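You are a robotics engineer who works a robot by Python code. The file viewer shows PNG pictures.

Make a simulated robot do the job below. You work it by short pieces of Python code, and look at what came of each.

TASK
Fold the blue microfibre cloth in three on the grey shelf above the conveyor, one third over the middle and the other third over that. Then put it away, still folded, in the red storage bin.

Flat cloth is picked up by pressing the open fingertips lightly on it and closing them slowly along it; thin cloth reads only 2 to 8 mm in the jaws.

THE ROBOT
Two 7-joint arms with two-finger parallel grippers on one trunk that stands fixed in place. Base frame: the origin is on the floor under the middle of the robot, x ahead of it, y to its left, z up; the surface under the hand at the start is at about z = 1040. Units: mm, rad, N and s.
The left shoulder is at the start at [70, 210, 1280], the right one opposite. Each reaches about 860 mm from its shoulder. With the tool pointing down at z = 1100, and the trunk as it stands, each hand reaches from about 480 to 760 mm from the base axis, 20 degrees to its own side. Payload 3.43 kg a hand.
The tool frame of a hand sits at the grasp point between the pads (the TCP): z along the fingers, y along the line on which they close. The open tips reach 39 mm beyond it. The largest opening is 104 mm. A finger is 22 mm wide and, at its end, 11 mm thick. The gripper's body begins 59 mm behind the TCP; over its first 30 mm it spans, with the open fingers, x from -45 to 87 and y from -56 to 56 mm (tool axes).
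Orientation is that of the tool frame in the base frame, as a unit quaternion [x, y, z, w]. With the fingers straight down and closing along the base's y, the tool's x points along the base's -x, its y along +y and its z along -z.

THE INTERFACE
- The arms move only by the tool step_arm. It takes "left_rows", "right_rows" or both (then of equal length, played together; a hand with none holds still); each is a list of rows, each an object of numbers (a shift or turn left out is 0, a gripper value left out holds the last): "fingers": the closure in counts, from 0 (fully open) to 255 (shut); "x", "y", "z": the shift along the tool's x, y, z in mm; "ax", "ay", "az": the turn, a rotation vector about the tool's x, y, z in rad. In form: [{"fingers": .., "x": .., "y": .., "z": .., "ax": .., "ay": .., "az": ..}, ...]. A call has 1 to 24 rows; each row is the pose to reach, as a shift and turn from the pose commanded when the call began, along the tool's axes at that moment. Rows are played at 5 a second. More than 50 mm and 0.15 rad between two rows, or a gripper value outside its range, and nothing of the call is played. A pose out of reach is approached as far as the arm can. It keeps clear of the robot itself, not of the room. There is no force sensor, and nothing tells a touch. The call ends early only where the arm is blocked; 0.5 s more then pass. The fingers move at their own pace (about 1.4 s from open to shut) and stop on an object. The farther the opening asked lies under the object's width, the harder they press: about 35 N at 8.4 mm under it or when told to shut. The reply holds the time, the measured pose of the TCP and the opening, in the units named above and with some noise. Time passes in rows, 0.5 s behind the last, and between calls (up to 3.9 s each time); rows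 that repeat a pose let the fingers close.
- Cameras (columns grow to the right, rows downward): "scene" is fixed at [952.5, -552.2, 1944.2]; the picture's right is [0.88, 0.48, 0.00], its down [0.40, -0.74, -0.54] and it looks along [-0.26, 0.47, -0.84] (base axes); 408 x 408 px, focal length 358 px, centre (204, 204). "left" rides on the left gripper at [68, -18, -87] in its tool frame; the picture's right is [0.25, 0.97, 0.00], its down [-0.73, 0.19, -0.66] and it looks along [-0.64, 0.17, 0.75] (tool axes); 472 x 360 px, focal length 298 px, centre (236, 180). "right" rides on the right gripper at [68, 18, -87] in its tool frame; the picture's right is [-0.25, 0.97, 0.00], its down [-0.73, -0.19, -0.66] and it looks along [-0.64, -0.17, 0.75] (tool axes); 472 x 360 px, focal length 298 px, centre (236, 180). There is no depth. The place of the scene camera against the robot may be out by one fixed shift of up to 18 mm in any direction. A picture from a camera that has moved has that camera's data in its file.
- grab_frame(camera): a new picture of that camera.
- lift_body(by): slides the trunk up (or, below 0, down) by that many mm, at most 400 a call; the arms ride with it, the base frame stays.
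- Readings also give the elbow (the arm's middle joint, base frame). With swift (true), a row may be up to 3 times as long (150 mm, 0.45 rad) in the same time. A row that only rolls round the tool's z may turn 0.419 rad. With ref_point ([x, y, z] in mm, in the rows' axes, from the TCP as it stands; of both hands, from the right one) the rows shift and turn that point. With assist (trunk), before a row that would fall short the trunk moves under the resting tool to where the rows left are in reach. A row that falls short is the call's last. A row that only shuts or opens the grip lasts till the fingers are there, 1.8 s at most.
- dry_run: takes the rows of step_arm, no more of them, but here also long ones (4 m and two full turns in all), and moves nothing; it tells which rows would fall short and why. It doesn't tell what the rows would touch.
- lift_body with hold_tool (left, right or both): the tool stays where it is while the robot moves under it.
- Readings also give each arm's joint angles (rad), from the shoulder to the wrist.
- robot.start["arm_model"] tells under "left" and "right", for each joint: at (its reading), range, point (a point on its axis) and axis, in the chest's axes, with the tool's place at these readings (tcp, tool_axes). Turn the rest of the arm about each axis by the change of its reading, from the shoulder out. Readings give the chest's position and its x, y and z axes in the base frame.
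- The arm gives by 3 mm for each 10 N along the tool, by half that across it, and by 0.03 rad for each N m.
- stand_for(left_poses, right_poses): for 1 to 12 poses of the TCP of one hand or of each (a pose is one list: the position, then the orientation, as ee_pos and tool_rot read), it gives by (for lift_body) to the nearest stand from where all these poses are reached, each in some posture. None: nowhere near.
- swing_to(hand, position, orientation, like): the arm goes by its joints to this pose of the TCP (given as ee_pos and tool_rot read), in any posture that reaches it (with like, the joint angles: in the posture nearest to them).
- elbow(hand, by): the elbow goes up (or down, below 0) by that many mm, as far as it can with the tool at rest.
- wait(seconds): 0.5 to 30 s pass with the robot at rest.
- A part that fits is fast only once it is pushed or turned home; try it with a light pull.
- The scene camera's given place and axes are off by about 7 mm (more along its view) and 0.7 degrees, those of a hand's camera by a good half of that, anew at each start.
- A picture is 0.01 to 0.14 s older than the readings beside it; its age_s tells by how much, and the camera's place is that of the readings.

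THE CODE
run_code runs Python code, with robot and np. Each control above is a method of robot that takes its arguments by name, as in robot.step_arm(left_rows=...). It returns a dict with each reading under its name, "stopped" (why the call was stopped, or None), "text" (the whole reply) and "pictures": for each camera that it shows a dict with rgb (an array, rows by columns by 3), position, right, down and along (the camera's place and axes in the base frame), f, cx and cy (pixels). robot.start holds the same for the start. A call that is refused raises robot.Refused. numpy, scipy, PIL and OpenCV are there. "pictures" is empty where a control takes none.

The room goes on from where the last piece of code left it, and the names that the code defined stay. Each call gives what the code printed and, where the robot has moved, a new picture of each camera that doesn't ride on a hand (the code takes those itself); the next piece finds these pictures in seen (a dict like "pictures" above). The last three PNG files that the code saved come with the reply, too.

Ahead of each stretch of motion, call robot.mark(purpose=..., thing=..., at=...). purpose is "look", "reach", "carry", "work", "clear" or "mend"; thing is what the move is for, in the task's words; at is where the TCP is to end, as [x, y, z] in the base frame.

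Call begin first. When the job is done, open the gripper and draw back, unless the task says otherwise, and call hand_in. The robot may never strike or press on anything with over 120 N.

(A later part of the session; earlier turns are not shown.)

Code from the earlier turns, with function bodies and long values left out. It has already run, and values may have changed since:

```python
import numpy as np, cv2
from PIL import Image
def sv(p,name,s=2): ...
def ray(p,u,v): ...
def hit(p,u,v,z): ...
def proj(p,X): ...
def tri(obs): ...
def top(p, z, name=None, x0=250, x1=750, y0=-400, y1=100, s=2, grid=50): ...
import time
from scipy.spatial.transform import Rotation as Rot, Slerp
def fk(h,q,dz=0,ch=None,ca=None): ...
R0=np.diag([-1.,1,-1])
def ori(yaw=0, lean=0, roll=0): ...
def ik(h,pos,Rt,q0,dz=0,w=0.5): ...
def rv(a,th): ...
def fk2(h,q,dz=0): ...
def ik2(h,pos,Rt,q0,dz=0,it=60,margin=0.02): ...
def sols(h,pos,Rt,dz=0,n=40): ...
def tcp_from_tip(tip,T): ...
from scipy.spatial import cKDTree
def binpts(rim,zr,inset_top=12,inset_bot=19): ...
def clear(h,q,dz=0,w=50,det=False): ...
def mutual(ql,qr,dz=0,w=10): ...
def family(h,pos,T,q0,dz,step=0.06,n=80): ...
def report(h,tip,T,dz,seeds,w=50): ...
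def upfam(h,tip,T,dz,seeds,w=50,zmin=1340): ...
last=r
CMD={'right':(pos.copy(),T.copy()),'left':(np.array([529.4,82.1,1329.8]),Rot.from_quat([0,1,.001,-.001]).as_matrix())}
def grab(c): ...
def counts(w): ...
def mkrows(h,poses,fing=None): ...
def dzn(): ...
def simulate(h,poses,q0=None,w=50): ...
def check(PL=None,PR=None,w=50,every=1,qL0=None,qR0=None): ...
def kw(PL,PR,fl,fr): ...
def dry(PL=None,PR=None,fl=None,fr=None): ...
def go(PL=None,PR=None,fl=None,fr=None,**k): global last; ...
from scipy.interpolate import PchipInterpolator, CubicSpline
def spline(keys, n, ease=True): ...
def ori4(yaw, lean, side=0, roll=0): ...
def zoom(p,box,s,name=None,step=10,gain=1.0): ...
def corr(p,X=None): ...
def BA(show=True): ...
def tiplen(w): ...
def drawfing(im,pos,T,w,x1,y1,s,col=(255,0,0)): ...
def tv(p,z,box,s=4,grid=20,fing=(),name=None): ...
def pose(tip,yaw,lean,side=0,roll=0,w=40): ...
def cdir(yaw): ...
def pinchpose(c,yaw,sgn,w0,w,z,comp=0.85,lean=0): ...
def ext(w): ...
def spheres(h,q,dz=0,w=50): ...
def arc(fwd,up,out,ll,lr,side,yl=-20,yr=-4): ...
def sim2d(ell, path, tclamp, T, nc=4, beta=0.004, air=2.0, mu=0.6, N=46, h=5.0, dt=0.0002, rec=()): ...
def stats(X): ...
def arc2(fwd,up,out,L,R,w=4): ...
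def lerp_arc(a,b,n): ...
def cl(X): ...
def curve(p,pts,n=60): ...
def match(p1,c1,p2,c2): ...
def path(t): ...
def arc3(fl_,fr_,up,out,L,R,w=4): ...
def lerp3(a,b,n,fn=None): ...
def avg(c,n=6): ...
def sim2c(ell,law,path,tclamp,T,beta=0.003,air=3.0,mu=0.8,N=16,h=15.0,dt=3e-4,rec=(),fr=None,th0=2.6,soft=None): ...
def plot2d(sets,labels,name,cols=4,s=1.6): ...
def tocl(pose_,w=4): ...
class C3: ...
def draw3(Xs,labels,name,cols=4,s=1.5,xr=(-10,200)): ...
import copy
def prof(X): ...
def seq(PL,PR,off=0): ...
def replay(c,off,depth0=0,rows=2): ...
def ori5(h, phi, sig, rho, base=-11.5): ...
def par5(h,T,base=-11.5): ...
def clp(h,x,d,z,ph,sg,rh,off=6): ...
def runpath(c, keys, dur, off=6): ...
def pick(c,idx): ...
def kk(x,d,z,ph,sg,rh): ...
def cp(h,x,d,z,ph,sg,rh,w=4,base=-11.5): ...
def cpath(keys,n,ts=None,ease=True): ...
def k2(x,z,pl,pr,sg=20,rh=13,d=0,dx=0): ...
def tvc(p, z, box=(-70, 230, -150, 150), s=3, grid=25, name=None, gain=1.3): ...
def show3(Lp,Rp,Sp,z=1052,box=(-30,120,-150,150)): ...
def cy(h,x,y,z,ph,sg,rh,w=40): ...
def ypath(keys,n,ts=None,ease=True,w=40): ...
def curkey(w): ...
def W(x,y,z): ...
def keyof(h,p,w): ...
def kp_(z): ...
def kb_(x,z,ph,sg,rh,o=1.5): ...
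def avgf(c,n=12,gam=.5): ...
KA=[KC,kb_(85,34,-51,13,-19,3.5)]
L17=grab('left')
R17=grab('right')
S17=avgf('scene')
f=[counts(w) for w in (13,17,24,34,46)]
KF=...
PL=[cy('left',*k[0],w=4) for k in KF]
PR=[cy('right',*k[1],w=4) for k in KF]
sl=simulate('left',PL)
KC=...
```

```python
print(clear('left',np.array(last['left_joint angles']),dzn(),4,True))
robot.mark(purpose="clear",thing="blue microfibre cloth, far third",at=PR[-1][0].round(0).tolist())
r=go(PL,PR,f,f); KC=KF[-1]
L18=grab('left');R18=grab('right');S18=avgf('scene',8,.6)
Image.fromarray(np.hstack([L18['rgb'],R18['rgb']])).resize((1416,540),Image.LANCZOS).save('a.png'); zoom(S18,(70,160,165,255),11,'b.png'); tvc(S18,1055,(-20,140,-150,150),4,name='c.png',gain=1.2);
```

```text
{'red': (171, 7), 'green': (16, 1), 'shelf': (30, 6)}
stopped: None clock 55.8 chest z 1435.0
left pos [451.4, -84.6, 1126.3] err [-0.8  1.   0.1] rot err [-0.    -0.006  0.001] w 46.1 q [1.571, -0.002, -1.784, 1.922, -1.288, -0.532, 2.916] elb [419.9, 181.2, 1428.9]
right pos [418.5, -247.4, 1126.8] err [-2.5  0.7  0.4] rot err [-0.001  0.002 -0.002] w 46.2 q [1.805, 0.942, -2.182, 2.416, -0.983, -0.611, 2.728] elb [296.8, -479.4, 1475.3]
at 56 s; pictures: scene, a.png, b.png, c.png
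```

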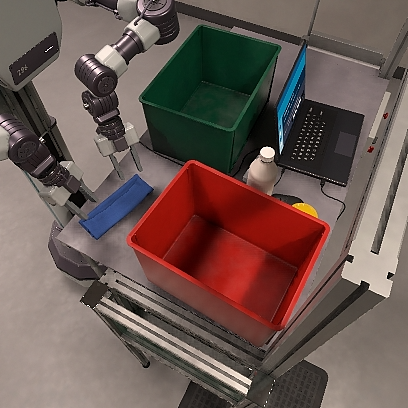

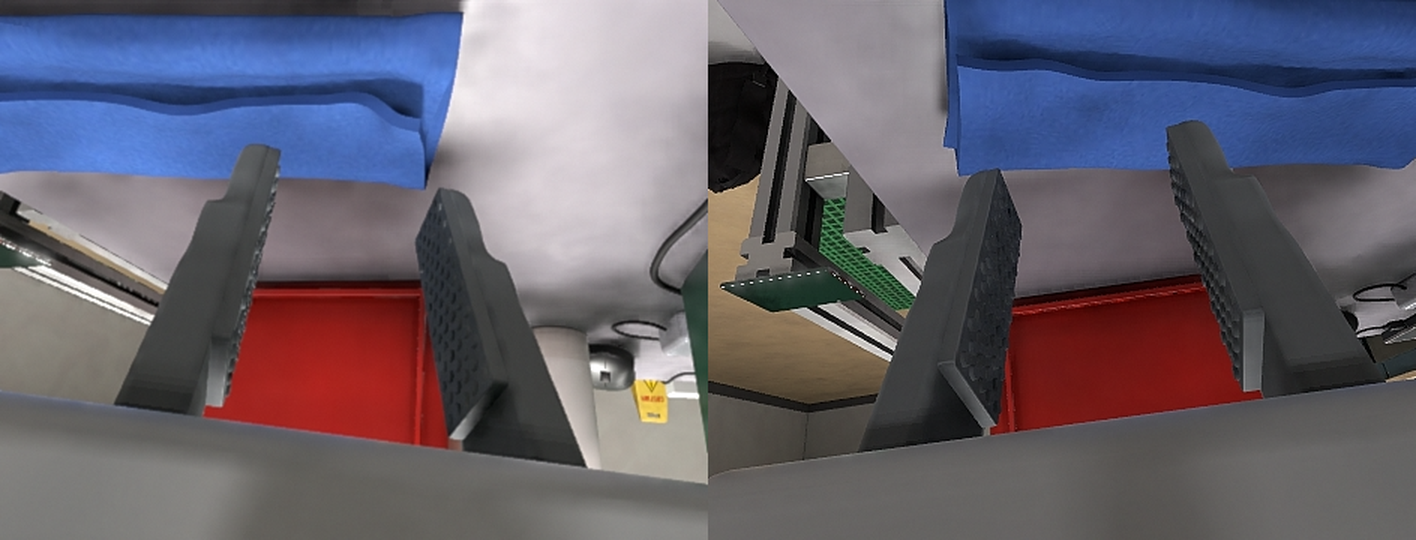

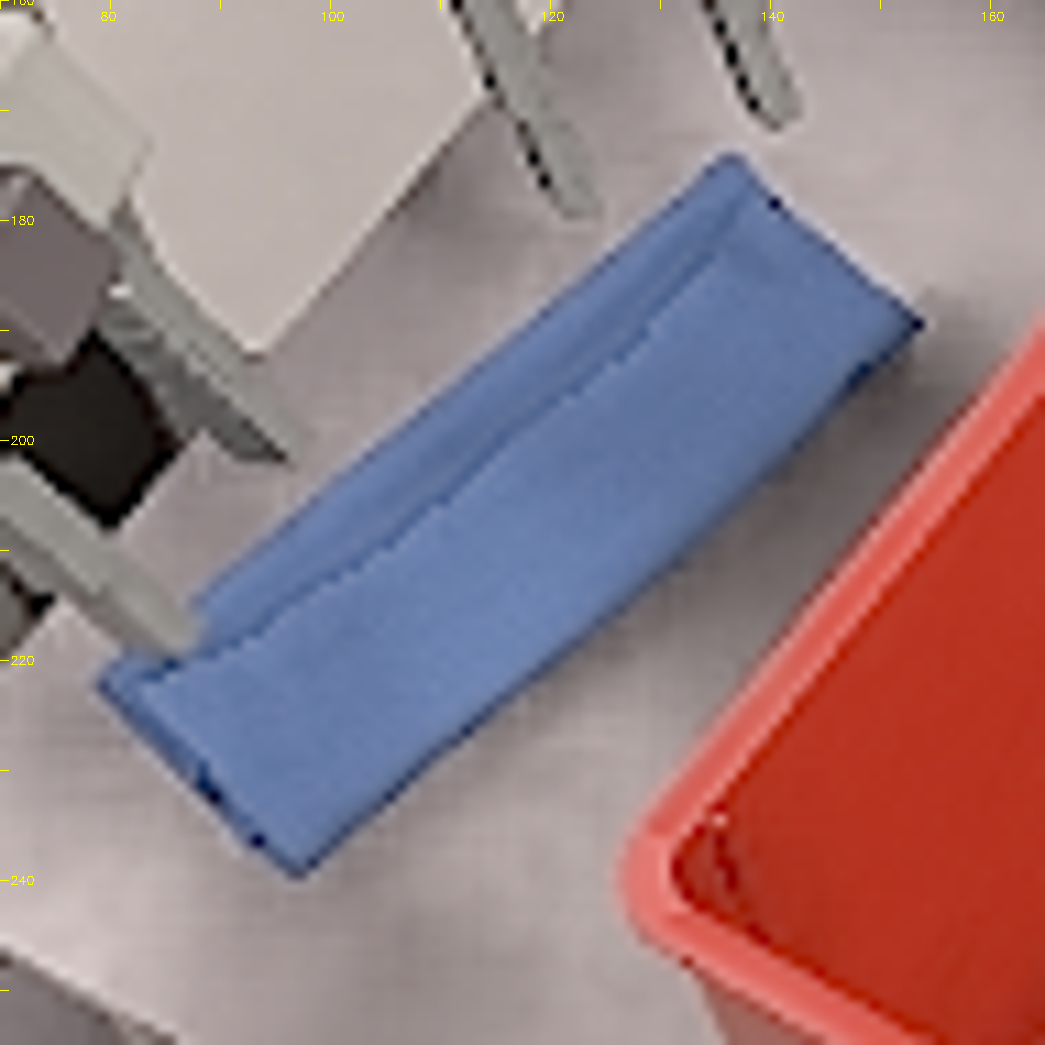

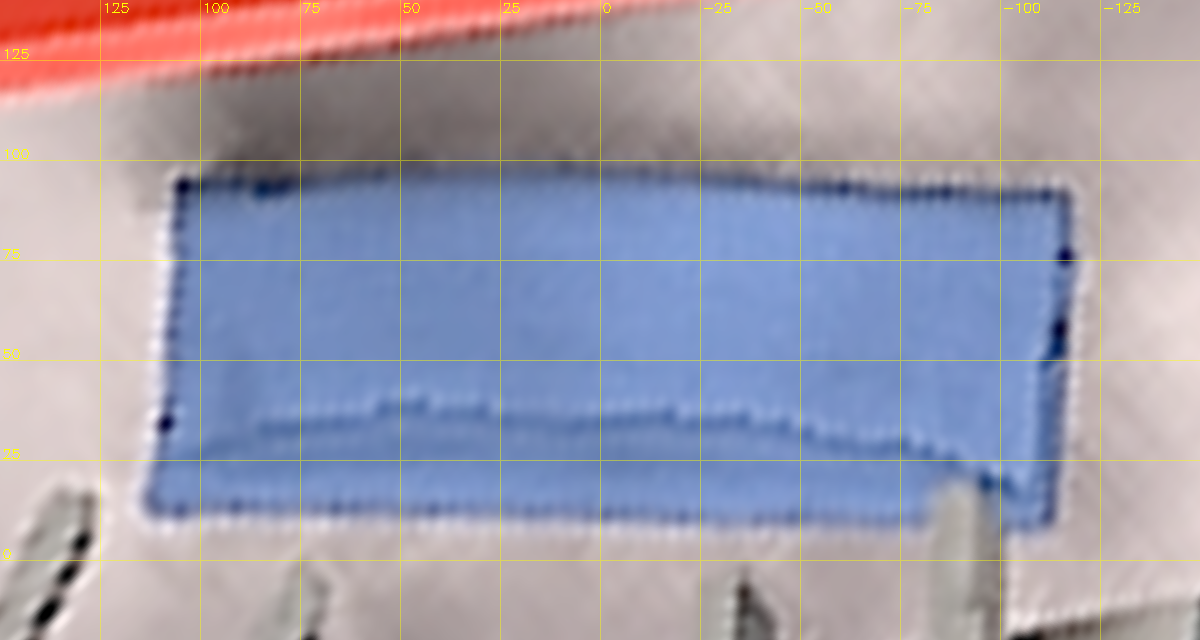

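```python
for nm,obs in (('top flap right corner',[(R18,168,43),(S18,82.5,221.8)]),('2nd fold right',[(R18,168,115),(S18,96.8,239.5)]),('2nd fold left',[(L18,283,126),(S18,153.6,189.2)]),('1st fold left',[(L18,308,9),(S18,136.5,174)])):
    X,e=tri([(corr(p),u,v) for p,u,v in obs]); print(nm,cl(X),np.round(e,1))
class C4(C3):
    th=4.0; muc=.6
    def setup(s):
        n=s.n; idx=np.arange(n*n).reshape(n,n); s.tri=np.concatenate([np.stack([idx[:-1,:-1],idx[1:,:-1],idx[1:,1:]],-1).reshape(-1,3),np.stack([idx[:-1,:-1],idx[1:,1:],idx[:-1,1:]],-1).reshape(-1,3)])
        ij=np.stack(np.divmod(np.arange(n*n),n),-1); s.far=np.abs(ij[:,None]-ij[s.tri].mean(1)[None]).max(-1)>1.2; s.cnt=0
    def forces(s):
        f=C3.forces(s); X=s.x.reshape(-1,3); V=s.v.reshape(-1,3); N=s.n*s.n
        if s.cnt%25==0:
            P_=[];T_=[]
            for b in range(s.B):
                x=X[b*N:(b+1)*N]; cen=x[s.tri].mean(1); m=cKDTree(x).sparse_distance_matrix(cKDTree(cen),14.,output_type='ndarray'); i,t=m['i'],m['j']; k=s.far[i,t]; P_.append(i[k]+b*N); T_.append(s.tri[t[k]]+b*N)
            p=np.concatenate(P_);t=np.concatenate(T_); d,w,nn=s.geo(X,p,t); k=(w.min(1)>-.3)&(np.abs(d)<s.th+5); s.p,s.t,s.sg=p[k],t[k],np.sign(d[k])
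        s.cnt+=1
        if len(s.p):
            d,w,nn=s.geo(X,s.p,s.t); d=d*s.sg; k=(d<s.th)&(w.min(1)>-.12)
            if k.any():
                p,t,d,w,nn=s.p[k],s.t[k],d[k],np.clip(w[k],0,1),nn[k]*s.sg[k,None]; w/=w.sum(1,keepdims=True); vr=V[p]-(V[t]*w[...,None]).sum(1); vn=(vr*nn).sum(1)
                Fn=np.maximum(0,4e4*(s.th-d)-60*vn); vt=vr-vn[:,None]*nn; sp=np.sqrt((vt*vt).sum(1))+1e-9; F=Fn[:,None]*nn-(np.minimum(200*sp,s.muc*Fn)/sp)[:,None]*vt
                ii=np.concatenate([p,t.ravel()]); FF=np.concatenate([F,(-F[:,None]*w[...,None]).reshape(-1,3)]); G=np.stack([np.bincount(ii,FF[:,a],len(X)) for a in range(3)],-1); f+=G.reshape(f.shape)/s.m
        return f
    def geo(s,X,p,t):
        a=X[t[:,0]]; e1_=X[t[:,1]]-a; e2_=X[t[:,2]]-a; r=X[p]-a; nn=np.cross(e1_,e2_); A=(nn*nn).sum(1); u=(np.cross(r,e2_)*nn).sum(1)/A; v=(np.cross(e1_,r)*nn).sum(1)/A; nn/=np.sqrt(A)[:,None]
        return (r*nn).sum(1),np.stack([1-u-v,u,v],1),nn
def folded(ells,ksh):
    c=C4(ells,beta=.002,ksh=ksh); c.setup()
    pr=np.array([(74,6),(59,6),(44,6.5),(29,8),(14,10),(0,5),(14,0),(29,0),(44,0),(59,0),(74,0),(85,9),(74,18),(59,16),(44,13),(29,13.5)],float)
    c.x[...,0]=pr[None,:,None,0]-42; c.x[...,2]=pr[None,:,None,1]; c.x[...,1]-=4; c.run(.5); return c
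def view4(Xs,labels,name,cols=4,s=1.1):
    # each: top view (x right,y up), side view (y right,z up), and cross-sections
    W=int(330*s);H=int(520*s); im=np.full((H*((len(Xs)+cols-1)//cols),W*cols,3),255,np.uint8)
    for b,X in enumerate(Xs):
        ox,oy=(b%cols)*W,(b//cols)*H; n=len(X); c0=X.reshape(-1,3).mean(0)
        for (ax,ay,ad,sd),(px,py) in (((1,0,2,1),(165,110)),((1,2,0,-1),(165,510))):
            qs=[(sd*X[i:i+2,j:j+2,ad].mean(),i,j) for i in range(n-1) for j in range(n-1)]
            for z,i,j in sorted(qs):
                q=np.array([X[i,j],X[i+1,j],X[i+1,j+1],X[i,j+1]]); nz=np.cross(q[2]-q[0],q[3]-q[1]); k=.55+.45*abs(nz[ad])/np.linalg.norm(nz)
                P_=np.stack([ox+(px+q[:,ax]-c0[ax])*s,oy+(py-q[:,ay]+(c0[0] if ay==0 else 0))*s],1).astype(np.int32); cv2.fillPoly(im,[P_],tuple(k*np.array((255,170,90) if i<5 else (110,160,255) if i<11 else (120,230,120)))); cv2.polylines(im,[P_],True,(60,60,60),1)
        cv2.putText(im,labels[b],(ox+3,oy+14),0,.45,(0,0,0),1)
    Image.fromarray(im).save(name)
t0=time.time(); cF=folded([14,16.5],6e4); print(time.time()-t0); print(cF.x[:,:,8,[0,2]].round(0).tolist())
```

```text
top flap right corner [25.0, -110.0, 1069.0] [1.8 1.8]
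2nd fold right [90.0, -116.0, 1055.0] [0.2 0.2]
2nd fold left [95.0, 105.0, 1058.0] [0.6 0.6]
1st fold left [11.0, 113.0, 1053.0] [0.5 0.5]
7.515610933303833
[[[31.0, 4.0], [16.0, 4.0], [1.0, 4.0], [-14.0, 4.0], [-29.0, 6.0], [-43.0, -0.0], [-28.0, -0.0], [-13.0, -0.0], [2.0, -0.0], [17.0, -0.0], [32.0, -0.0], [47.0, -0.0], [35.0, 9.0], [20.0, 8.0], [5.0, 8.0], [-10.0, 8.0]], [[31.0, 4.0], [16.0, 4.0], [1.0, 4.0], [-14.0, 5.0], [-29.0, 9.0], [-43.0, 3.0], [-28.0, -0.0], [-13.0, -0.0], [2.0, -0.0], [17.0, -0.0], [32.0, -0.0], [47.0, -0.0], [38.0, 12.0], [23.0, 10.0], [8.0, 8.0], [-7.0, 8.0]]]
at 56 s; pictures: none, as the robot has not moved
```

```python
print('edge L-S',match(L18,[(60,64),(110,74),(160,73),(220,65),(250,71),(279,85)],S18,[(105,210),(112,203),(120,196.5),(128,190),(135,183),(138.5,178.5)]))
print('edge R-S',match(R18,[(168,44),(220,45),(260,52),(330,56),(390,63),(440,60)],S18,[(82,222),(88,220),(96,215),(105,210),(112,203),(120,196.5),(128,190)]))
zoom(R18,(140,0,472,140),4,'a.png',gain=1.4)
def grip(c,j0,yc,rowsets=((1,2),(7,8),(13,14))):
    # nested pleat across the strip, centred at yc, columns j0..j0+3
    I=[];J=[];Lc=[]
    for k,rows in zip((1,0,2),rowsets):
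        for i in rows:
            for dj,(y,z) in enumerate([(-(7+3*k),3*k),(-(1.5+3*k),13+3*k),((1.5+3*k),13+3*k),((7+3*k),3*k)]):
                I.append(i);J.append(j0+dj);Lc.append([c.x[0,i,j0,0],y,z])
    c.cl={'right':(np.array(I),np.array(J))}; c.loc={'right':np.array(Lc)}
    c.x[:,:,j0+1:j0+3,2]+=1.5
    c.move([{'right':(np.array([0,yc,0.]),np.eye(3))}],.5)
def rx(a): return Rot.from_euler('x',a,degrees=True).as_matrix()
def mv(c,a,b,D):
    n=max(1,int(D/.1))
    for i in range(1,n+1):
        s=i/n; s=(1-np.cos(np.pi*s))/2; v=np.array(a,float)*(1-s)+np.array(b,float)*s; c.move([{'right':(np.array([0,v[0],v[1]]),rx(v[2]))}],.1)
t0=time.time(); cF=folded([16.5,19],6e4); print(cF.x[:,:,8,[0,2]].round(0).tolist())
cE=copy.deepcopy(cF); grip(cE,0,-75); XE0=cE.x.copy(); mv(cE,(-75,0,0),(20,150,-10),1.0); XE1=cE.x.copy(); mv(cE,(20,150,-10),(50,230,-30),.6); mv(cE,(50,230,-30),(50,230,-30),.5)
print(time.time()-t0); view4([*XE1,*cE.x],['end']*4,'b.png')
```

```text
edge L-S [[36.0, -23.0, 1058.0, np.float64(0.1)], [39.0, 8.0, 1063.0, np.float64(0.0)], [40.0, 37.0, 1062.0, np.float64(0.2)], [37.0, 70.0, 1059.0, np.float64(0.1)], [38.0, 86.0, 1063.0, np.float64(0.0)], [39.0, 100.0, 1070.0, np.float64(1.6)]]
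edge R-S [[25.0, -110.0, 1069.0, np.float64(1.1)], [30.0, -88.0, 1063.0, np.float64(0.1)], [34.0, -68.0, 1063.0, np.float64(0.2)], [38.0, -28.0, 1061.0, np.float64(0.2)], [40.0, 8.0, 1064.0, np.float64(0.1)], [40.0, 40.0, 1062.0, np.float64(0.0)]]
[[[31.0, 4.0], [16.0, 4.0], [1.0, 4.0], [-14.0, 5.0], [-29.0, 9.0], [-43.0, 3.0], [-28.0, -0.0], [-13.0, -0.0], [2.0, -0.0], [17.0, -0.0], [32.0, -0.0], [47.0, -0.0], [38.0, 12.0], [23.0, 10.0], [8.0, 8.0], [-7.0, 8.0]], [[31.0, 4.0], [16.0, 4.0], [1.0, 5.0], [-13.0, 10.0], [-27.0, 15.0], [-40.0, 8.0], [-28.0, -0.0], [-13.0, -0.0], [2.0, -0.0], [17.0, -0.0], [32.0, -0.0], [47.0, -0.0], [54.0, 13.0], [40.0, 18.0], [25.0, 14.0], [11.0, 8.0]]]
26.602600574493408
at 56 s; pictures: a.png, b.png
```

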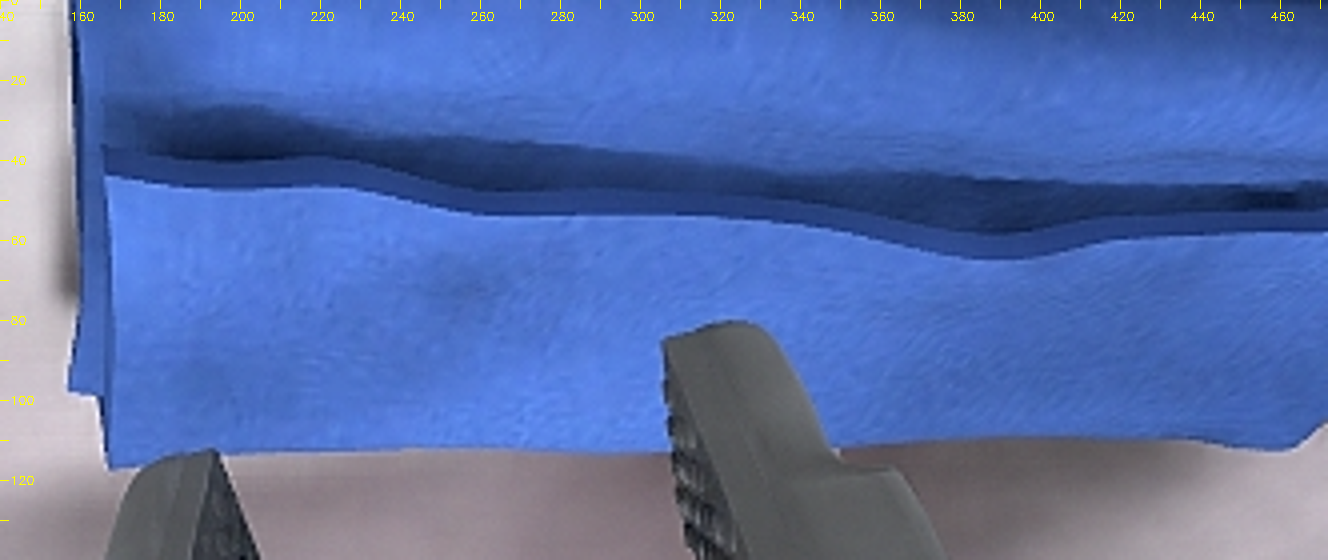

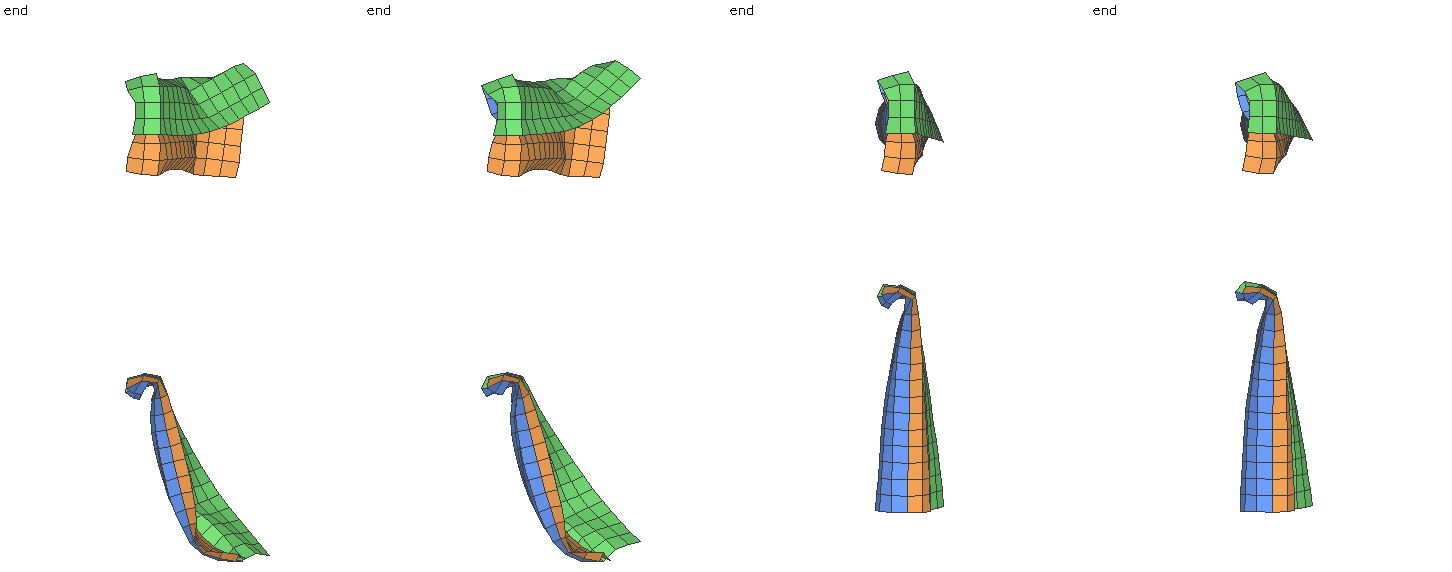

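```python
def rel(c,T=1.): c.run(T)
def qual(X):
    out=[]
    for j in (0,5,10,15):
        Y=X[:,j]; u=Y[10]-Y[6]; u[2]=0; u/=np.linalg.norm(u); s_=Y@u; out.append('w%.0f f%d/%d h%.0f'%(s_.max()-s_.min(),np.argmin(s_),np.argmax(s_),Y[:,2].max()))
    return ' | '.join(out)+'  len %.0f'%np.linalg.norm(X[8,-1]-X[8,0])
t0=time.time()
cE2=copy.deepcopy(cE); mv(cE2,(50,230,-30),(40,170,-30),.5); XE2=cE2.x.copy(); mv(cE2,(40,170,-30),(-85,62,0),1.2); XE3=cE2.x.copy(); rel(cE2)
print([qual(x) for x in cE2.x],time.time()-t0)
cM=copy.deepcopy(cF); grip(cM,6,0); mv(cM,(0,0,0),(0,140,0),1.); mv(cM,(0,140,0),(0,140,0),.3); XM1=cM.x.copy(); cM2=copy.deepcopy(cM); mv(cM2,(0,140,0),(0,60,0),.8); XM2=cM2.x.copy(); rel(cM2)
print([qual(x) for x in cM2.x],time.time()-t0)
view4([*XE2,*XE3,*cE2.x],['end']*6,'a.png',cols=6,s=.8); view4([*XM1,*XM2,*cM2.x],['mid']*6,'b.png',cols=6,s=.8)
```

```text
['w108 f5/13 h20 | w98 f5/13 h16 | w79 f6/13 h37 | w31 f6/13 h54  len 158', 'w150 f5/15 h16 | w136 f5/15 h16 | w127 f6/15 h16 | w115 f7/15 h18  len 225'] 18.693888664245605
['w78 f5/11 h12 | w88 f5/11 h24 | w75 f5/10 h21 | w48 f5/9 h19  len 76', 'w68 f3/10 h23 | w94 f4/11 h33 | w84 f4/10 h33 | w77 f4/10 h13  len 85'] 49.954328775405884
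at 56 s; pictures: a.png, b.png
```

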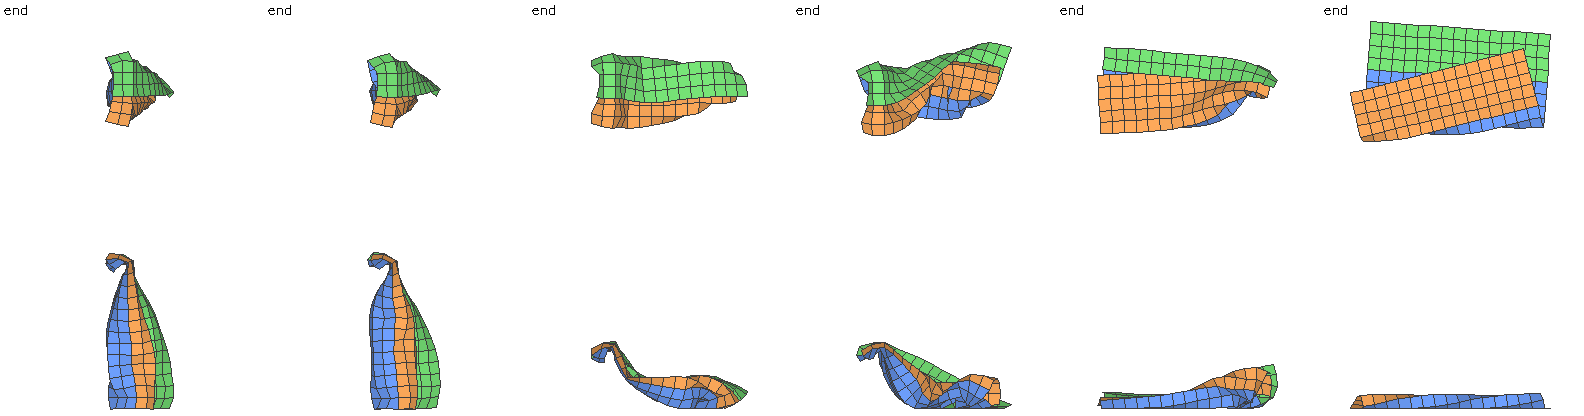

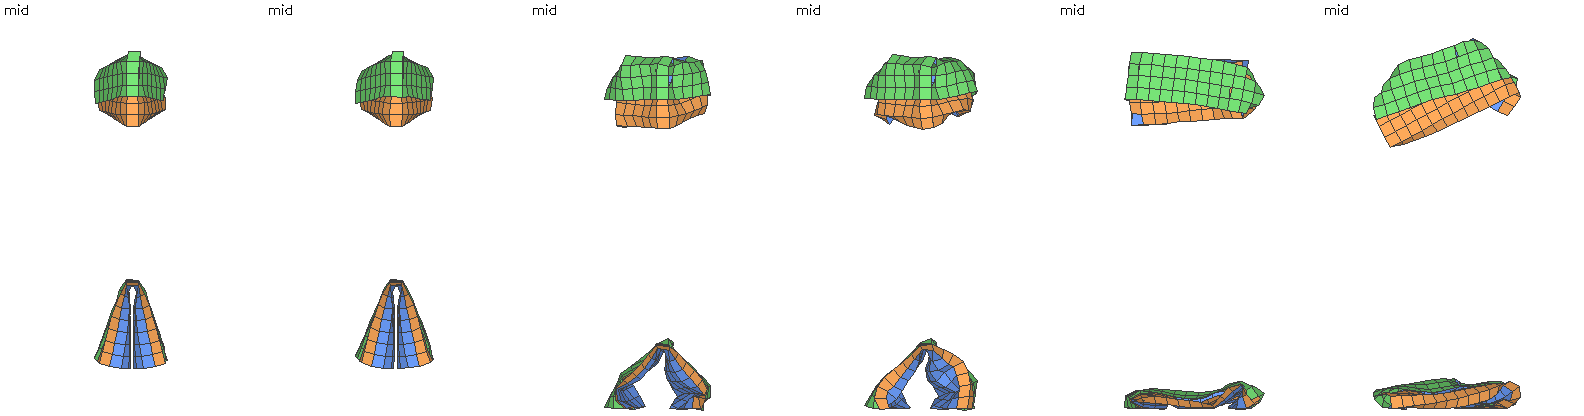

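```python
def pick4(c,idx):
    d=pick(c,idx); d.cnt=0; return d
t0=time.time(); hs=[100,125,150,185]
c=pick4(cM,[0]*4+[1]*4); c.x[...,2]+=(np.array(hs*2)-140)[:,None,None]; c.v*=0
c.run(.16); Xa=c.x.copy(); c.run(.7); print(time.time()-t0)
for h_,x in zip(hs*2,c.x): print(h_,qual(x))
view4([*Xa,*c.x],['%d'%h_ for h_ in hs*4],'a.png',cols=8,s=.6)
```

```text
17.393751621246338
100 w74 f4/10 h14 | w84 f5/11 h25 | w83 f5/11 h31 | w69 f5/10 h21  len 60
125 w51 f4/9 h18 | w65 f5/10 h46 | w63 f5/12 h50 | w44 f5/13 h47  len 55
150 w35 f15/9 h6 | w44 f15/11 h63 | w39 f15/11 h51 | w49 f14/8 h10  len 44
185 w76 f5/15 h23 | w91 f5/13 h45 | w87 f5/11 h27 | w64 f4/10 h25  len 90
100 w104 f7/15 h48 | w23 f5/13 h71 | w26 f5/10 h72 | w24 f6/13 h31  len 24
125 w72 f5/10 h14 | w87 f5/11 h32 | w82 f6/12 h28 | w54 f5/13 h37  len 78
150 w116 f7/15 h13 | w45 f5/13 h45 | w68 f5/11 h47 | w45 f5/12 h33  len 109
185 w150 f5/15 h9 | w99 f5/14 h36 | w67 f5/12 h50 | w77 f5/12 h17  len 120
at 56 s; pictures: a.png
```

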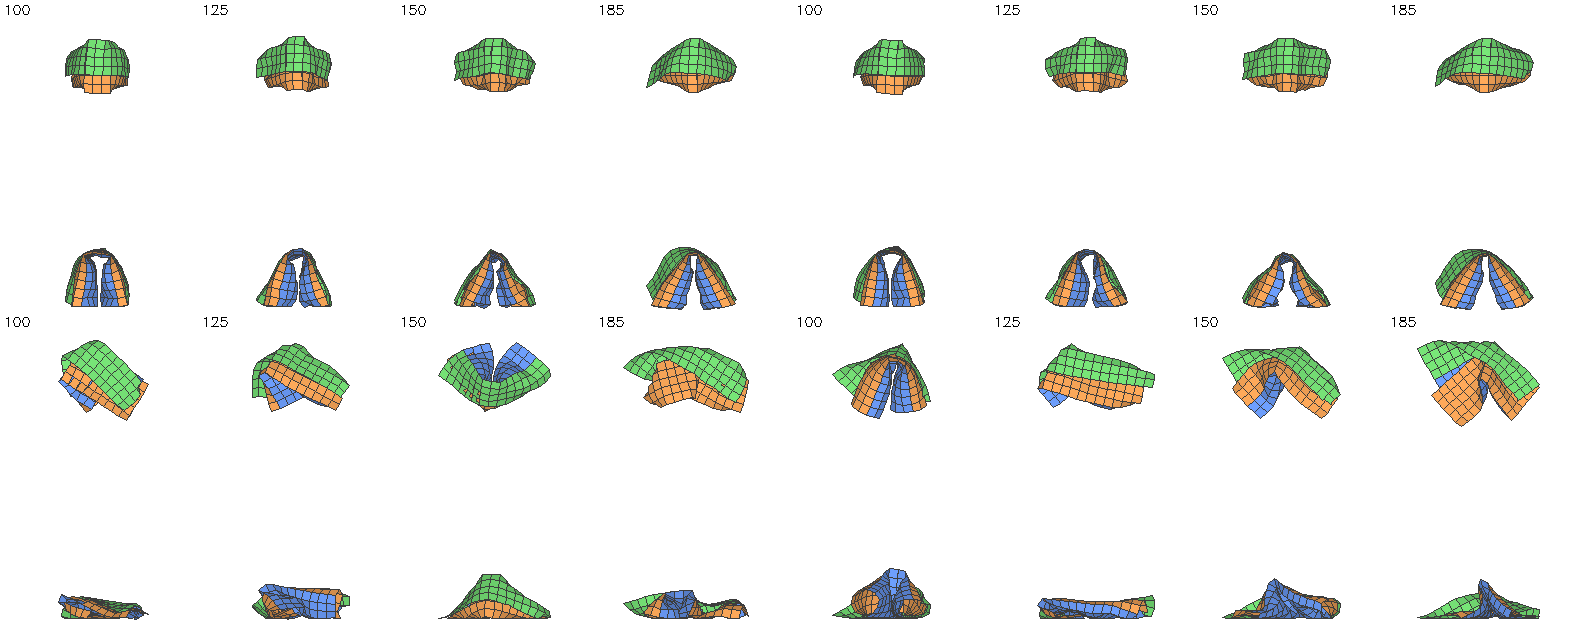

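```python
t0=time.time(); outs=[]
for sgn in (-1,1):
    c=copy.deepcopy(cE); zlow=c.x[...,2].min(); z0=230-zlow+4; mv(c,(50,230,-30),(50,z0,-30),.3)
    R_=z0; n=13; 
    for i in range(1,n+1):
        s=(1-np.cos(np.pi*i/n))/2; a=s*np.arccos(72/R_); c.move([{'right':(np.array([0,50+sgn*(R_*np.sin(a)*1.05),R_*np.cos(a)]),rx(-30+(20 if sgn<0 else -40)*s))}],.1)
    X1=c.x.copy(); c.run(.8); outs+=[*X1,*c.x]; print(sgn,[qual(x) for x in c.x],time.time()-t0)
view4(outs,['up']*4+['down']*4,'b.png',cols=8,s=.6)
```

```text
-1 ['w89 f5/11 h14 | w90 f5/11 h14 | w90 f5/11 h14 | w89 f5/11 h15  len 225', 'w82 f5/11 h17 | w94 f5/12 h17 | w101 f5/12 h18 | w104 f5/12 h18  len 225'] 18.7852783203125
1 ['w91 f5/12 h14 | w85 f5/11 h15 | w84 f5/11 h14 | w81 f5/11 h14  len 225', 'w112 f5/13 h17 | w100 f5/12 h17 | w87 f5/12 h17 | w80 f5/11 h20  len 225'] 36.866235971450806
at 56 s; pictures: b.png
```

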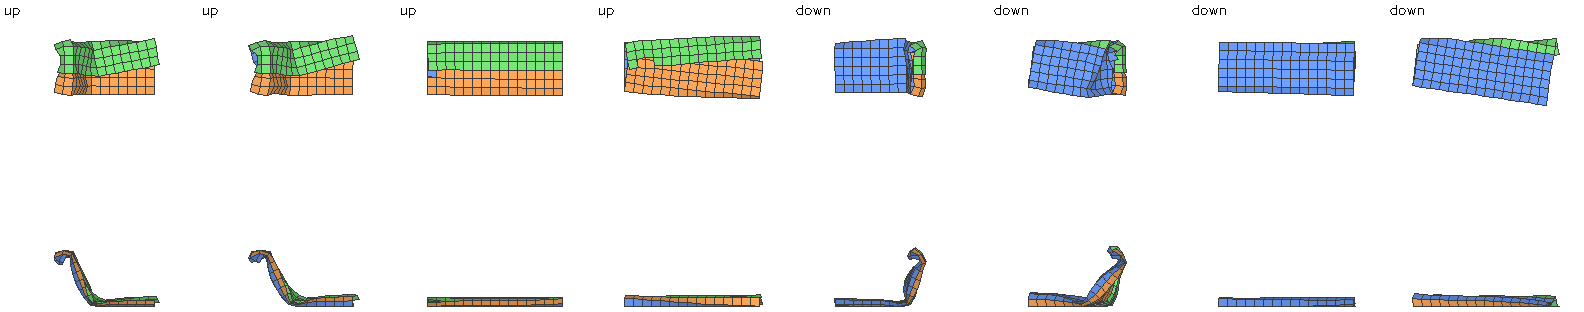

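```python
def ori6(dd,be,ga):
    # strip leaves along heading dd (deg); be: tips tilt towards the strip; ga: tips tilt to the right of the heading (about the heading)
    return Rot.from_euler('z',dd-90,degrees=True).as_matrix()@Rot.from_euler('y',-ga,degrees=True).as_matrix()@Rot.from_euler('x',be,degrees=True).as_matrix()@R0
print(ori6(90,20,0)[:,2].round(2),ori6(90,0,20)[:,2].round(2),ori6(0,20,0)[:,2].round(2))
DZ=163
seedC=[[1.6,-.07,2.48,.52,.68,.5,-.9],[1.5,.1,-2.2,.4,-.8,.3,.7],[1.4,.1,-1.2,.4,-.9,-.4,1.2],[1.5,.2,-1.8,.5,-.8,0,2.2],[1.3,0,0,.4,0,-1.2,1]]
def best(tip,T,w=20,seeds=seedC[1:4]):
    pos=np.array(tip,float)-tiplen(w)*T[:,2]; b=(-99,None)
    for q0 in seeds:
        q,e=ik2('right',pos,T,q0,DZ,30,margin=.03)
        if e<.5:
            c_=clear('right',q,DZ,w)
            if c_>b[0]: b=(c_,q)
    return b
t0=time.time()
for dd in (0,25,45):
  for tip in [(780,-240,1115),(800,-240,1115),(780,-260,1125),(800,-260,1125),(770,-250,1140),(790,-275,1135)]:
    res=[(round(best(tip,ori6(dd,be,ga))[0]),be,ga) for be in (10,17,24,31) for ga in ((0,) if dd==0 else (5,13,21))]
    print(dd,tip,sorted(res)[::-1][:3])
print(time.time()-t0)
```

```text
[ 0.    0.34 -0.94] [ 0.34  0.   -0.94] [ 0.34  0.   -0.94]
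0 (780, -240, 1115) [(11, 24, 0), (6, 17, 0), (-6, 31, 0)]
0 (800, -240, 1115) [(3, 24, 0), (1, 31, 0), (-99, 17, 0)]
0 (780, -260, 1125) [(7, 24, 0), (7, 17, 0), (0, 31, 0)]
0 (800, -260, 1125) [(7, 31, 0), (7, 24, 0), (-99, 17, 0)]
0 (770, -250, 1140) [(15, 17, 0), (3, 24, 0), (-9, 31, 0)]
0 (790, -275, 1135) [(-8, 31, 0), (-8, 24, 0), (-99, 17, 0)]
25 (780, -240, 1115) [(21, 17, 13), (16, 24, 5), (9, 17, 21)]
25 (800, -240, 1115) [(16, 24, 13), (9, 17, 21), (5, 31, 5)]
25 (780, -260, 1125) [(22, 10, 21), (18, 17, 13), (15, 17, 21)]
25 (800, -260, 1125) [(20, 17, 21), (12, 24, 13), (9, 24, 21)]
25 (770, -250, 1140) [(23, 10, 13), (16, 10, 21), (15, 17, 5)]
25 (790, -275, 1135) [(14, 17, 21), (6, 24, 21), (3, 17, 13)]
45 (780, -240, 1115) [(15, 10, 21), (14, 17, 13), (5, 17, 21)]
45 (800, -240, 1115) [(17, 17, 21), (-1, 24, 21), (-3, 24, 13)]
45 (780, -260, 1125) [(14, 10, 21), (5, 10, 13), (3, 17, 21)]
45 (800, -260, 1125) [(8, 10, 21), (4, 17, 21), (-6, 24, 21)]
45 (770, -250, 1140) [(15, 10, 13), (6, 10, 21), (5, 17, 13)]
45 (790, -275, 1135) [(0, 10, 21), (-10, 17, 21), (-19, 17, 13)]
11.631925582885742
at 56 s; pictures: none, as the robot has not moved
```

```python
def pose6(v,w=20,flip=False):
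    x,y,z,dd,be,ga=v
    T=ori6(dd,be,ga)
    if flip: T=T@Rot.from_euler('z',np.pi).as_matrix()
    return np.array([x,y,z],float)-tiplen(w)*T[:,2],T
def path6(keys,ns,flip=False,w=20):
    K=np.array(keys,float); ts=np.r_[0,np.cumsum(ns)]; f=PchipInterpolator(ts,K); return [pose6(v,w,flip) for v in f(np.arange(1,ts[-1]+1))]
def simR(poses,q0,dz,w=20,every=3):
    q=np.array(q0); pp,TT,_,_=fk2('right',q,dz); mn=999
    for i,(p,T) in enumerate(poses):
        for s in (1/3,2/3,1):
            Ts=Rot.from_rotvec(s*Rot.from_matrix(T@TT.T).as_rotvec()).as_matrix()@TT; q,e=ik2('right',pp+(p-pp)*s,Ts,q,dz,25,margin=0.005)
        pp,TT=p,T; c_=clear('right',q,dz,w,True)
        if every and (i%every==0 or i==len(poses)-1 or e>1): print(i,(p+tiplen(w)*T[:,2]).round(0),'e%.0f'%e,q.round(2),c_['red'],c_['green'][0])
    return q
qR=np.array(last['right_joint angles']); dz=dzn()
gA=W(55,-62,1047); gC=W(60,58,1047)
print('A'); A0=[(*W(38,-78,1103),95,10,24),(*gA,78.5,8,3),(*(gA+[10,10,200]),72,15,15),(560,-225,1470,55,35,25),(740,-205,1480,35,55,20),(880,-190,1330,22,62,15),(893,-188,1232,22,58,13),(850,-208,1175,23,42,13),(785,-238,1115,25,18,13)]
simR(path6(A0,[4,5,7,5,5,3,3,4]),qR,dz)
print('C'); C0=[(*W(38,-78,1103),-85,-10,-24),(*gC,-101.5,8,-3),(*(gC+[10,-10,200]),-90,10,-15),(560,-150,1470,-60,30,-25),(740,-190,1480,-35,55,-20),(880,-225,1330,-22,62,-15),(893,-227,1232,-22,58,-13),(850,-207,1175,-23,42,-13),(785,-177,1115,-25,18,-13)]
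simR(path6(C0,[4,5,7,5,5,3,3,4],flip=True),qR,dz);
```

```text
A
0 [ 437. -244. 1073.] e0 [ 1.73  0.96 -2.16  2.22 -0.88 -0.38  2.67] (199, 5) 250
3 [ 451. -235. 1047.] e0 [ 1.69  0.8  -2.15  1.99 -0.94 -0.13  2.88] (156, 2) 244
6 [ 456. -227. 1151.] e8 [ 1.45  0.94 -1.38  2.16 -1.46 -0.13  3.  ] (159, 5) 230
7 [ 458. -225. 1203.] e18 [ 1.58  0.99 -1.36  2.21 -1.46 -0.03  3.  ] (164, 5) 240
8 [ 461. -225. 1247.] e24 [ 1.7   1.02 -1.36  2.22 -1.46  0.06  3.  ] (170, 7) 255
9 [ 466. -225. 1285.] e28 [ 1.81  1.03 -1.37  2.2  -1.46  0.13  3.  ] (173, 7) 264
10 [ 475. -225. 1326.] e30 [ 1.93  1.02 -1.4   2.15 -1.46  0.19  3.  ] (180, 7) 278
11 [ 488. -225. 1367.] e29 [ 2.05  1.   -1.43  2.09 -1.46  0.23  3.  ] (193, 7) 295
12 [ 503. -225. 1405.] e26 [ 2.14  0.97 -1.46  2.02 -1.46  0.26  3.  ] (209, 7) 314
13 [ 520. -225. 1437.] e23 [ 2.18  0.94 -1.46  1.94 -1.46  0.25  3.  ] (224, 7) 332
14 [ 540. -225. 1459.] e20 [ 2.18  0.92 -1.43  1.87 -1.46  0.22  3.  ] (232, 7) 346
15 [ 560. -225. 1470.] e17 [ 2.13  0.9  -1.36  1.81 -1.46  0.16  3.  ] (232, 7) 353
16 [ 587. -223. 1473.] e14 [ 2.03  0.88 -1.26  1.75 -1.46  0.08  3.  ] (223, 7) 355
17 [ 623. -220. 1476.] e8 [ 1.91  0.83 -1.13  1.66 -1.46 -0.04  3.  ] (214, 7) 349
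18 [ 664. -215. 1478.] e0 [ 1.81  0.76 -1.02  1.56 -1.45 -0.18  3.  ] (209, 7) 341
21 [ 774. -201. 1469.] e0 [ 1.74  0.6  -1.08  1.19 -1.14 -0.3   2.85] (204, 5) 318
24 [ 866. -192. 1366.] e0 [ 1.56  0.44 -1.17  0.87 -0.73 -0.31  2.69] (122, 5) 234
27 [ 891. -188. 1261.] e0 [ 1.44  0.31 -1.22  0.58 -0.55 -0.17  2.59] (59, 6) 194
30 [ 868. -200. 1192.] e0 [ 1.43  0.23 -1.27  0.42 -0.68 -0.17  2.58] (32, 3) 188
33 [ 819. -223. 1143.] e0 [ 1.43  0.13 -0.78  0.12 -0.81 -0.56  2.12] (28, 3) 192
35 [ 785. -238. 1115.] e0 [ 1.39  0.1  -0.46  0.08 -0.67 -0.94  1.82] (21, 2) 198
C
0 [ 447. -200. 1073.] e0 [ 1.74  0.7  -2.17  2.21 -0.99 -0.44  2.99] (191, 5) 197
1 [ 462. -159. 1056.] e15 [ 1.38  0.57 -1.62  1.93 -1.46 -0.33  3.  ] (146, 2) 152
2 [ 473. -129. 1049.] e21 [ 1.44  0.4  -1.71  1.7  -1.46 -0.19  3.  ] (112, 2) 110
3 [ 479. -118. 1047.] e21 [ 1.46  0.31 -1.76  1.58 -1.46 -0.12  3.  ] (100, 2) 90
4 [ 482. -119. 1062.] e23 [ 1.51  0.31 -1.78  1.6  -1.46 -0.08  3.  ] (109, 2) 90
5 [ 484. -120. 1100.] e30 [ 1.62  0.32 -1.81  1.67 -1.46 -0.02  3.  ] (108, 5) 101
6 [ 485. -123. 1151.] e35 [ 1.76  0.34 -1.83  1.77 -1.46  0.05  3.  ] (105, 5) 97
7 [ 487. -126. 1203.] e36 [ 1.9   0.35 -1.84  1.85 -1.46  0.12  3.  ] (119, 5) 107
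8 [ 489. -128. 1247.] e32 [ 2.02  0.36 -1.84  1.91 -1.46  0.18  3.  ] (137, 7) 126
9 [ 494. -131. 1285.] e24 [ 2.13  0.35 -1.85  1.94 -1.46  0.21  3.  ] (148, 7) 147
10 [ 500. -133. 1326.] e12 [ 2.24  0.33 -1.87  1.97 -1.46  0.24  3.  ] (167, 7) 170
12 [ 519. -139. 1405.] e0 [ 2.43  0.3  -1.91  1.92 -1.46  0.28  2.85] (208, 7) 218
15 [ 560. -150. 1470.] e0 [ 2.53  0.26 -1.99  1.78 -1.45  0.22  2.51] (237, 7) 271
18 [ 662. -173. 1478.] e0 [ 2.44  0.2  -2.15  1.54 -1.31 -0.02  2.14] (210, 7) 279
21 [ 774. -198. 1469.] e0 [ 2.28  0.17 -2.3   1.22 -1.02 -0.16  1.74] (204, 5) 282
24 [ 866. -222. 1366.] e0 [ 1.97  0.14 -2.43  0.9  -0.65 -0.19  1.49] (115, 6) 246
27 [ 891. -227. 1261.] e0 [ 1.71  0.06 -2.49  0.59 -0.53 -0.12  1.41] (41, 6) 202
30 [ 868. -215. 1192.] e0 [ 1.64  0.05 -2.47  0.52 -0.55  0.06  1.38] (37, 3) 188
33 [ 819. -192. 1143.] e0 [ 1.63  0.05 -2.45  0.51 -0.63  0.35  1.36] (28, 6) 187
35 [ 785. -177. 1115.] e0 [ 1.57  0.   -2.55  0.36 -0.63  0.67  1.39] (15, 6) 180
at 56 s; pictures: none, as the robot has not moved
```

```python
def par6(T):
    a=Rot.from_matrix(T@R0).as_euler('ZYX',degrees=True); return [a[0]+90,a[2],-a[1]]
def cur6(w): p,T=CMD['right']; return [*(p+tiplen(w)*T[:,2]),*par6(T)]
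print(np.round(cur6(46),1),np.round(pose6(cur6(46),46)[1]-CMD['right'][1],3).max())
n=10
c0=cur6(46); c1=[*W(53,-88,1092),78.5,8,4]
PR=[pose6(np.array(c0)+(np.array(c1)-c0)*(1-np.cos(np.pi*i/n))/2,46+(60-46)*i/n) for i in range(1,n+1)]
kl=curkey(46)[0]
PL,_=ypath([[kl,kl],[[30,100,170,-12,8,-12]]*2,[[10,150,265,-4,4,-6]]*2,[[0,215,290,0,0,0]]*2],n,[0,.42,.75,1],w=46)
fl=[counts(w) for w in (46,46,46,46,56,68,80,92,104,104)]; fr=[counts(w) for w in (46,46,46,50,55,60,60,60,60,60)]
check(PL,PR,w=90,every=1); dry(PL,PR,fl,fr)
```

```text
[ 432.  -245.6 1102.2   98.1    2.    24.9] 0.0
 0 l e0 [ 1.6   0.01 -1.74  1.89 -1.3  -0.43  2.89] elbz 1441 r174 g55 s110 | r e0 [ 1.8   0.95 -2.18  2.38 -0.97 -0.58  2.7 ] elbz 1470 r212 g241 s90 |  mut 40
 1 l e0 [ 1.64  0.02 -1.69  1.88 -1.32 -0.32  2.91] elbz 1458 r174 g50 s132 | r e0 [ 1.81  0.94 -2.18  2.37 -0.98 -0.54  2.72] elbz 1472 r209 g242 s89 |  mut 48
 2 l e0 [ 1.7   0.05 -1.63  1.87 -1.35 -0.19  2.92] elbz 1478 r171 g48 s158 | r e0 [ 1.82  0.93 -2.18  2.34 -0.99 -0.48  2.76] elbz 1476 r203 g243 s88 |  mut 58
 3 l e0 [ 1.75  0.07 -1.58  1.85 -1.39 -0.06  2.92] elbz 1499 r167 g46 s189 | r e0 [ 1.83  0.92 -2.17  2.3  -1.   -0.41  2.79] elbz 1479 r197 g244 s86 |  mut 72
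 4 l e0 [ 1.82  0.09 -1.52  1.82 -1.44  0.09  2.93] elbz 1523 r171 g42 s224 | r e0 [ 1.84  0.91 -2.17  2.25 -1.01 -0.33  2.82] elbz 1481 r189 g246 s85 |  mut 91
 5 l e0 [ 1.92  0.12 -1.52  1.8  -1.46  0.25  2.94] elbz 1559 r185 g37 s265 | r e0 [ 1.84  0.9  -2.16  2.2  -1.01 -0.24  2.85] elbz 1482 r182 g249 s83 |  mut 122
 6 l e0 [ 2.02  0.15 -1.56  1.79 -1.46  0.39  2.94] elbz 1591 r205 g53 s295 | r e0 [ 1.84  0.9  -2.16  2.15 -1.01 -0.17  2.86] elbz 1482 r176 g252 s81 |  mut 146
 7 l e0 [ 2.08  0.18 -1.61  1.78 -1.46  0.47  2.93] elbz 1608 r220 g67 s311 | r e0 [ 1.84  0.9  -2.16  2.11 -1.01 -0.12  2.87] elbz 1482 r170 g255 s79 |  mut 172
 8 l e0 [ 2.13  0.22 -1.66  1.78 -1.46  0.53  2.91] elbz 1621 r222 g79 s321 | r e0 [ 1.83  0.9  -2.16  2.09 -1.01 -0.08  2.88] elbz 1481 r167 g257 s78 |  mut 199
 9 l e0 [ 2.16  0.24 -1.7   1.78 -1.46  0.56  2.9 ] elbz 1628 r223 g89 s326 | r e0 [ 1.83  0.9  -2.15  2.08 -1.01 -0.07  2.88] elbz 1481 r166 g257 s78 |  mut 220
every row is in reach
at 56 s; pictures: scene
```

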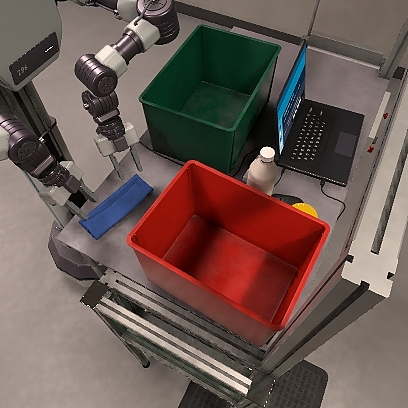

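```python
robot.mark(purpose="reach",thing="folded blue microfibre cloth, right end",at=PR[-1][0].round(0).tolist())
r=go(PL,PR,fl,fr)
R19=avg('right',4);S19=avgf('scene',8,.6)
sv(R19,'a.png'); zoom(S19,(70,160,165,255),11,'b.png')
Image.fromarray(np.vstack([tvc(R19,z,(0,110,-150,-30),5,grid=10) for z in (1045,1060)])).save('c.png')
```

```text
stopped: None clock 59.0 chest z 1434.4
left pos [451.8, 53.1, 1360.6] err [-0.1  5.4  0.3] rot err [ 0.002 -0.004  0.004] w 103.8 q [2.311, 0.246, -1.908, 1.857, -1.222, 0.641, 2.969] elb [337.0, 269.2, 1665.1]
right pos [440.5, -261.2, 1121.0] err [-0.2  2.1  0.8] rot err [ 0.002 -0.001  0.005] w 59.7 q [1.824, 0.906, -2.128, 2.103, -1.035, -0.08, 2.904] elb [308.6, -473.3, 1477.0]
at 59 s; pictures: scene, a.png, b.png, c.png
```

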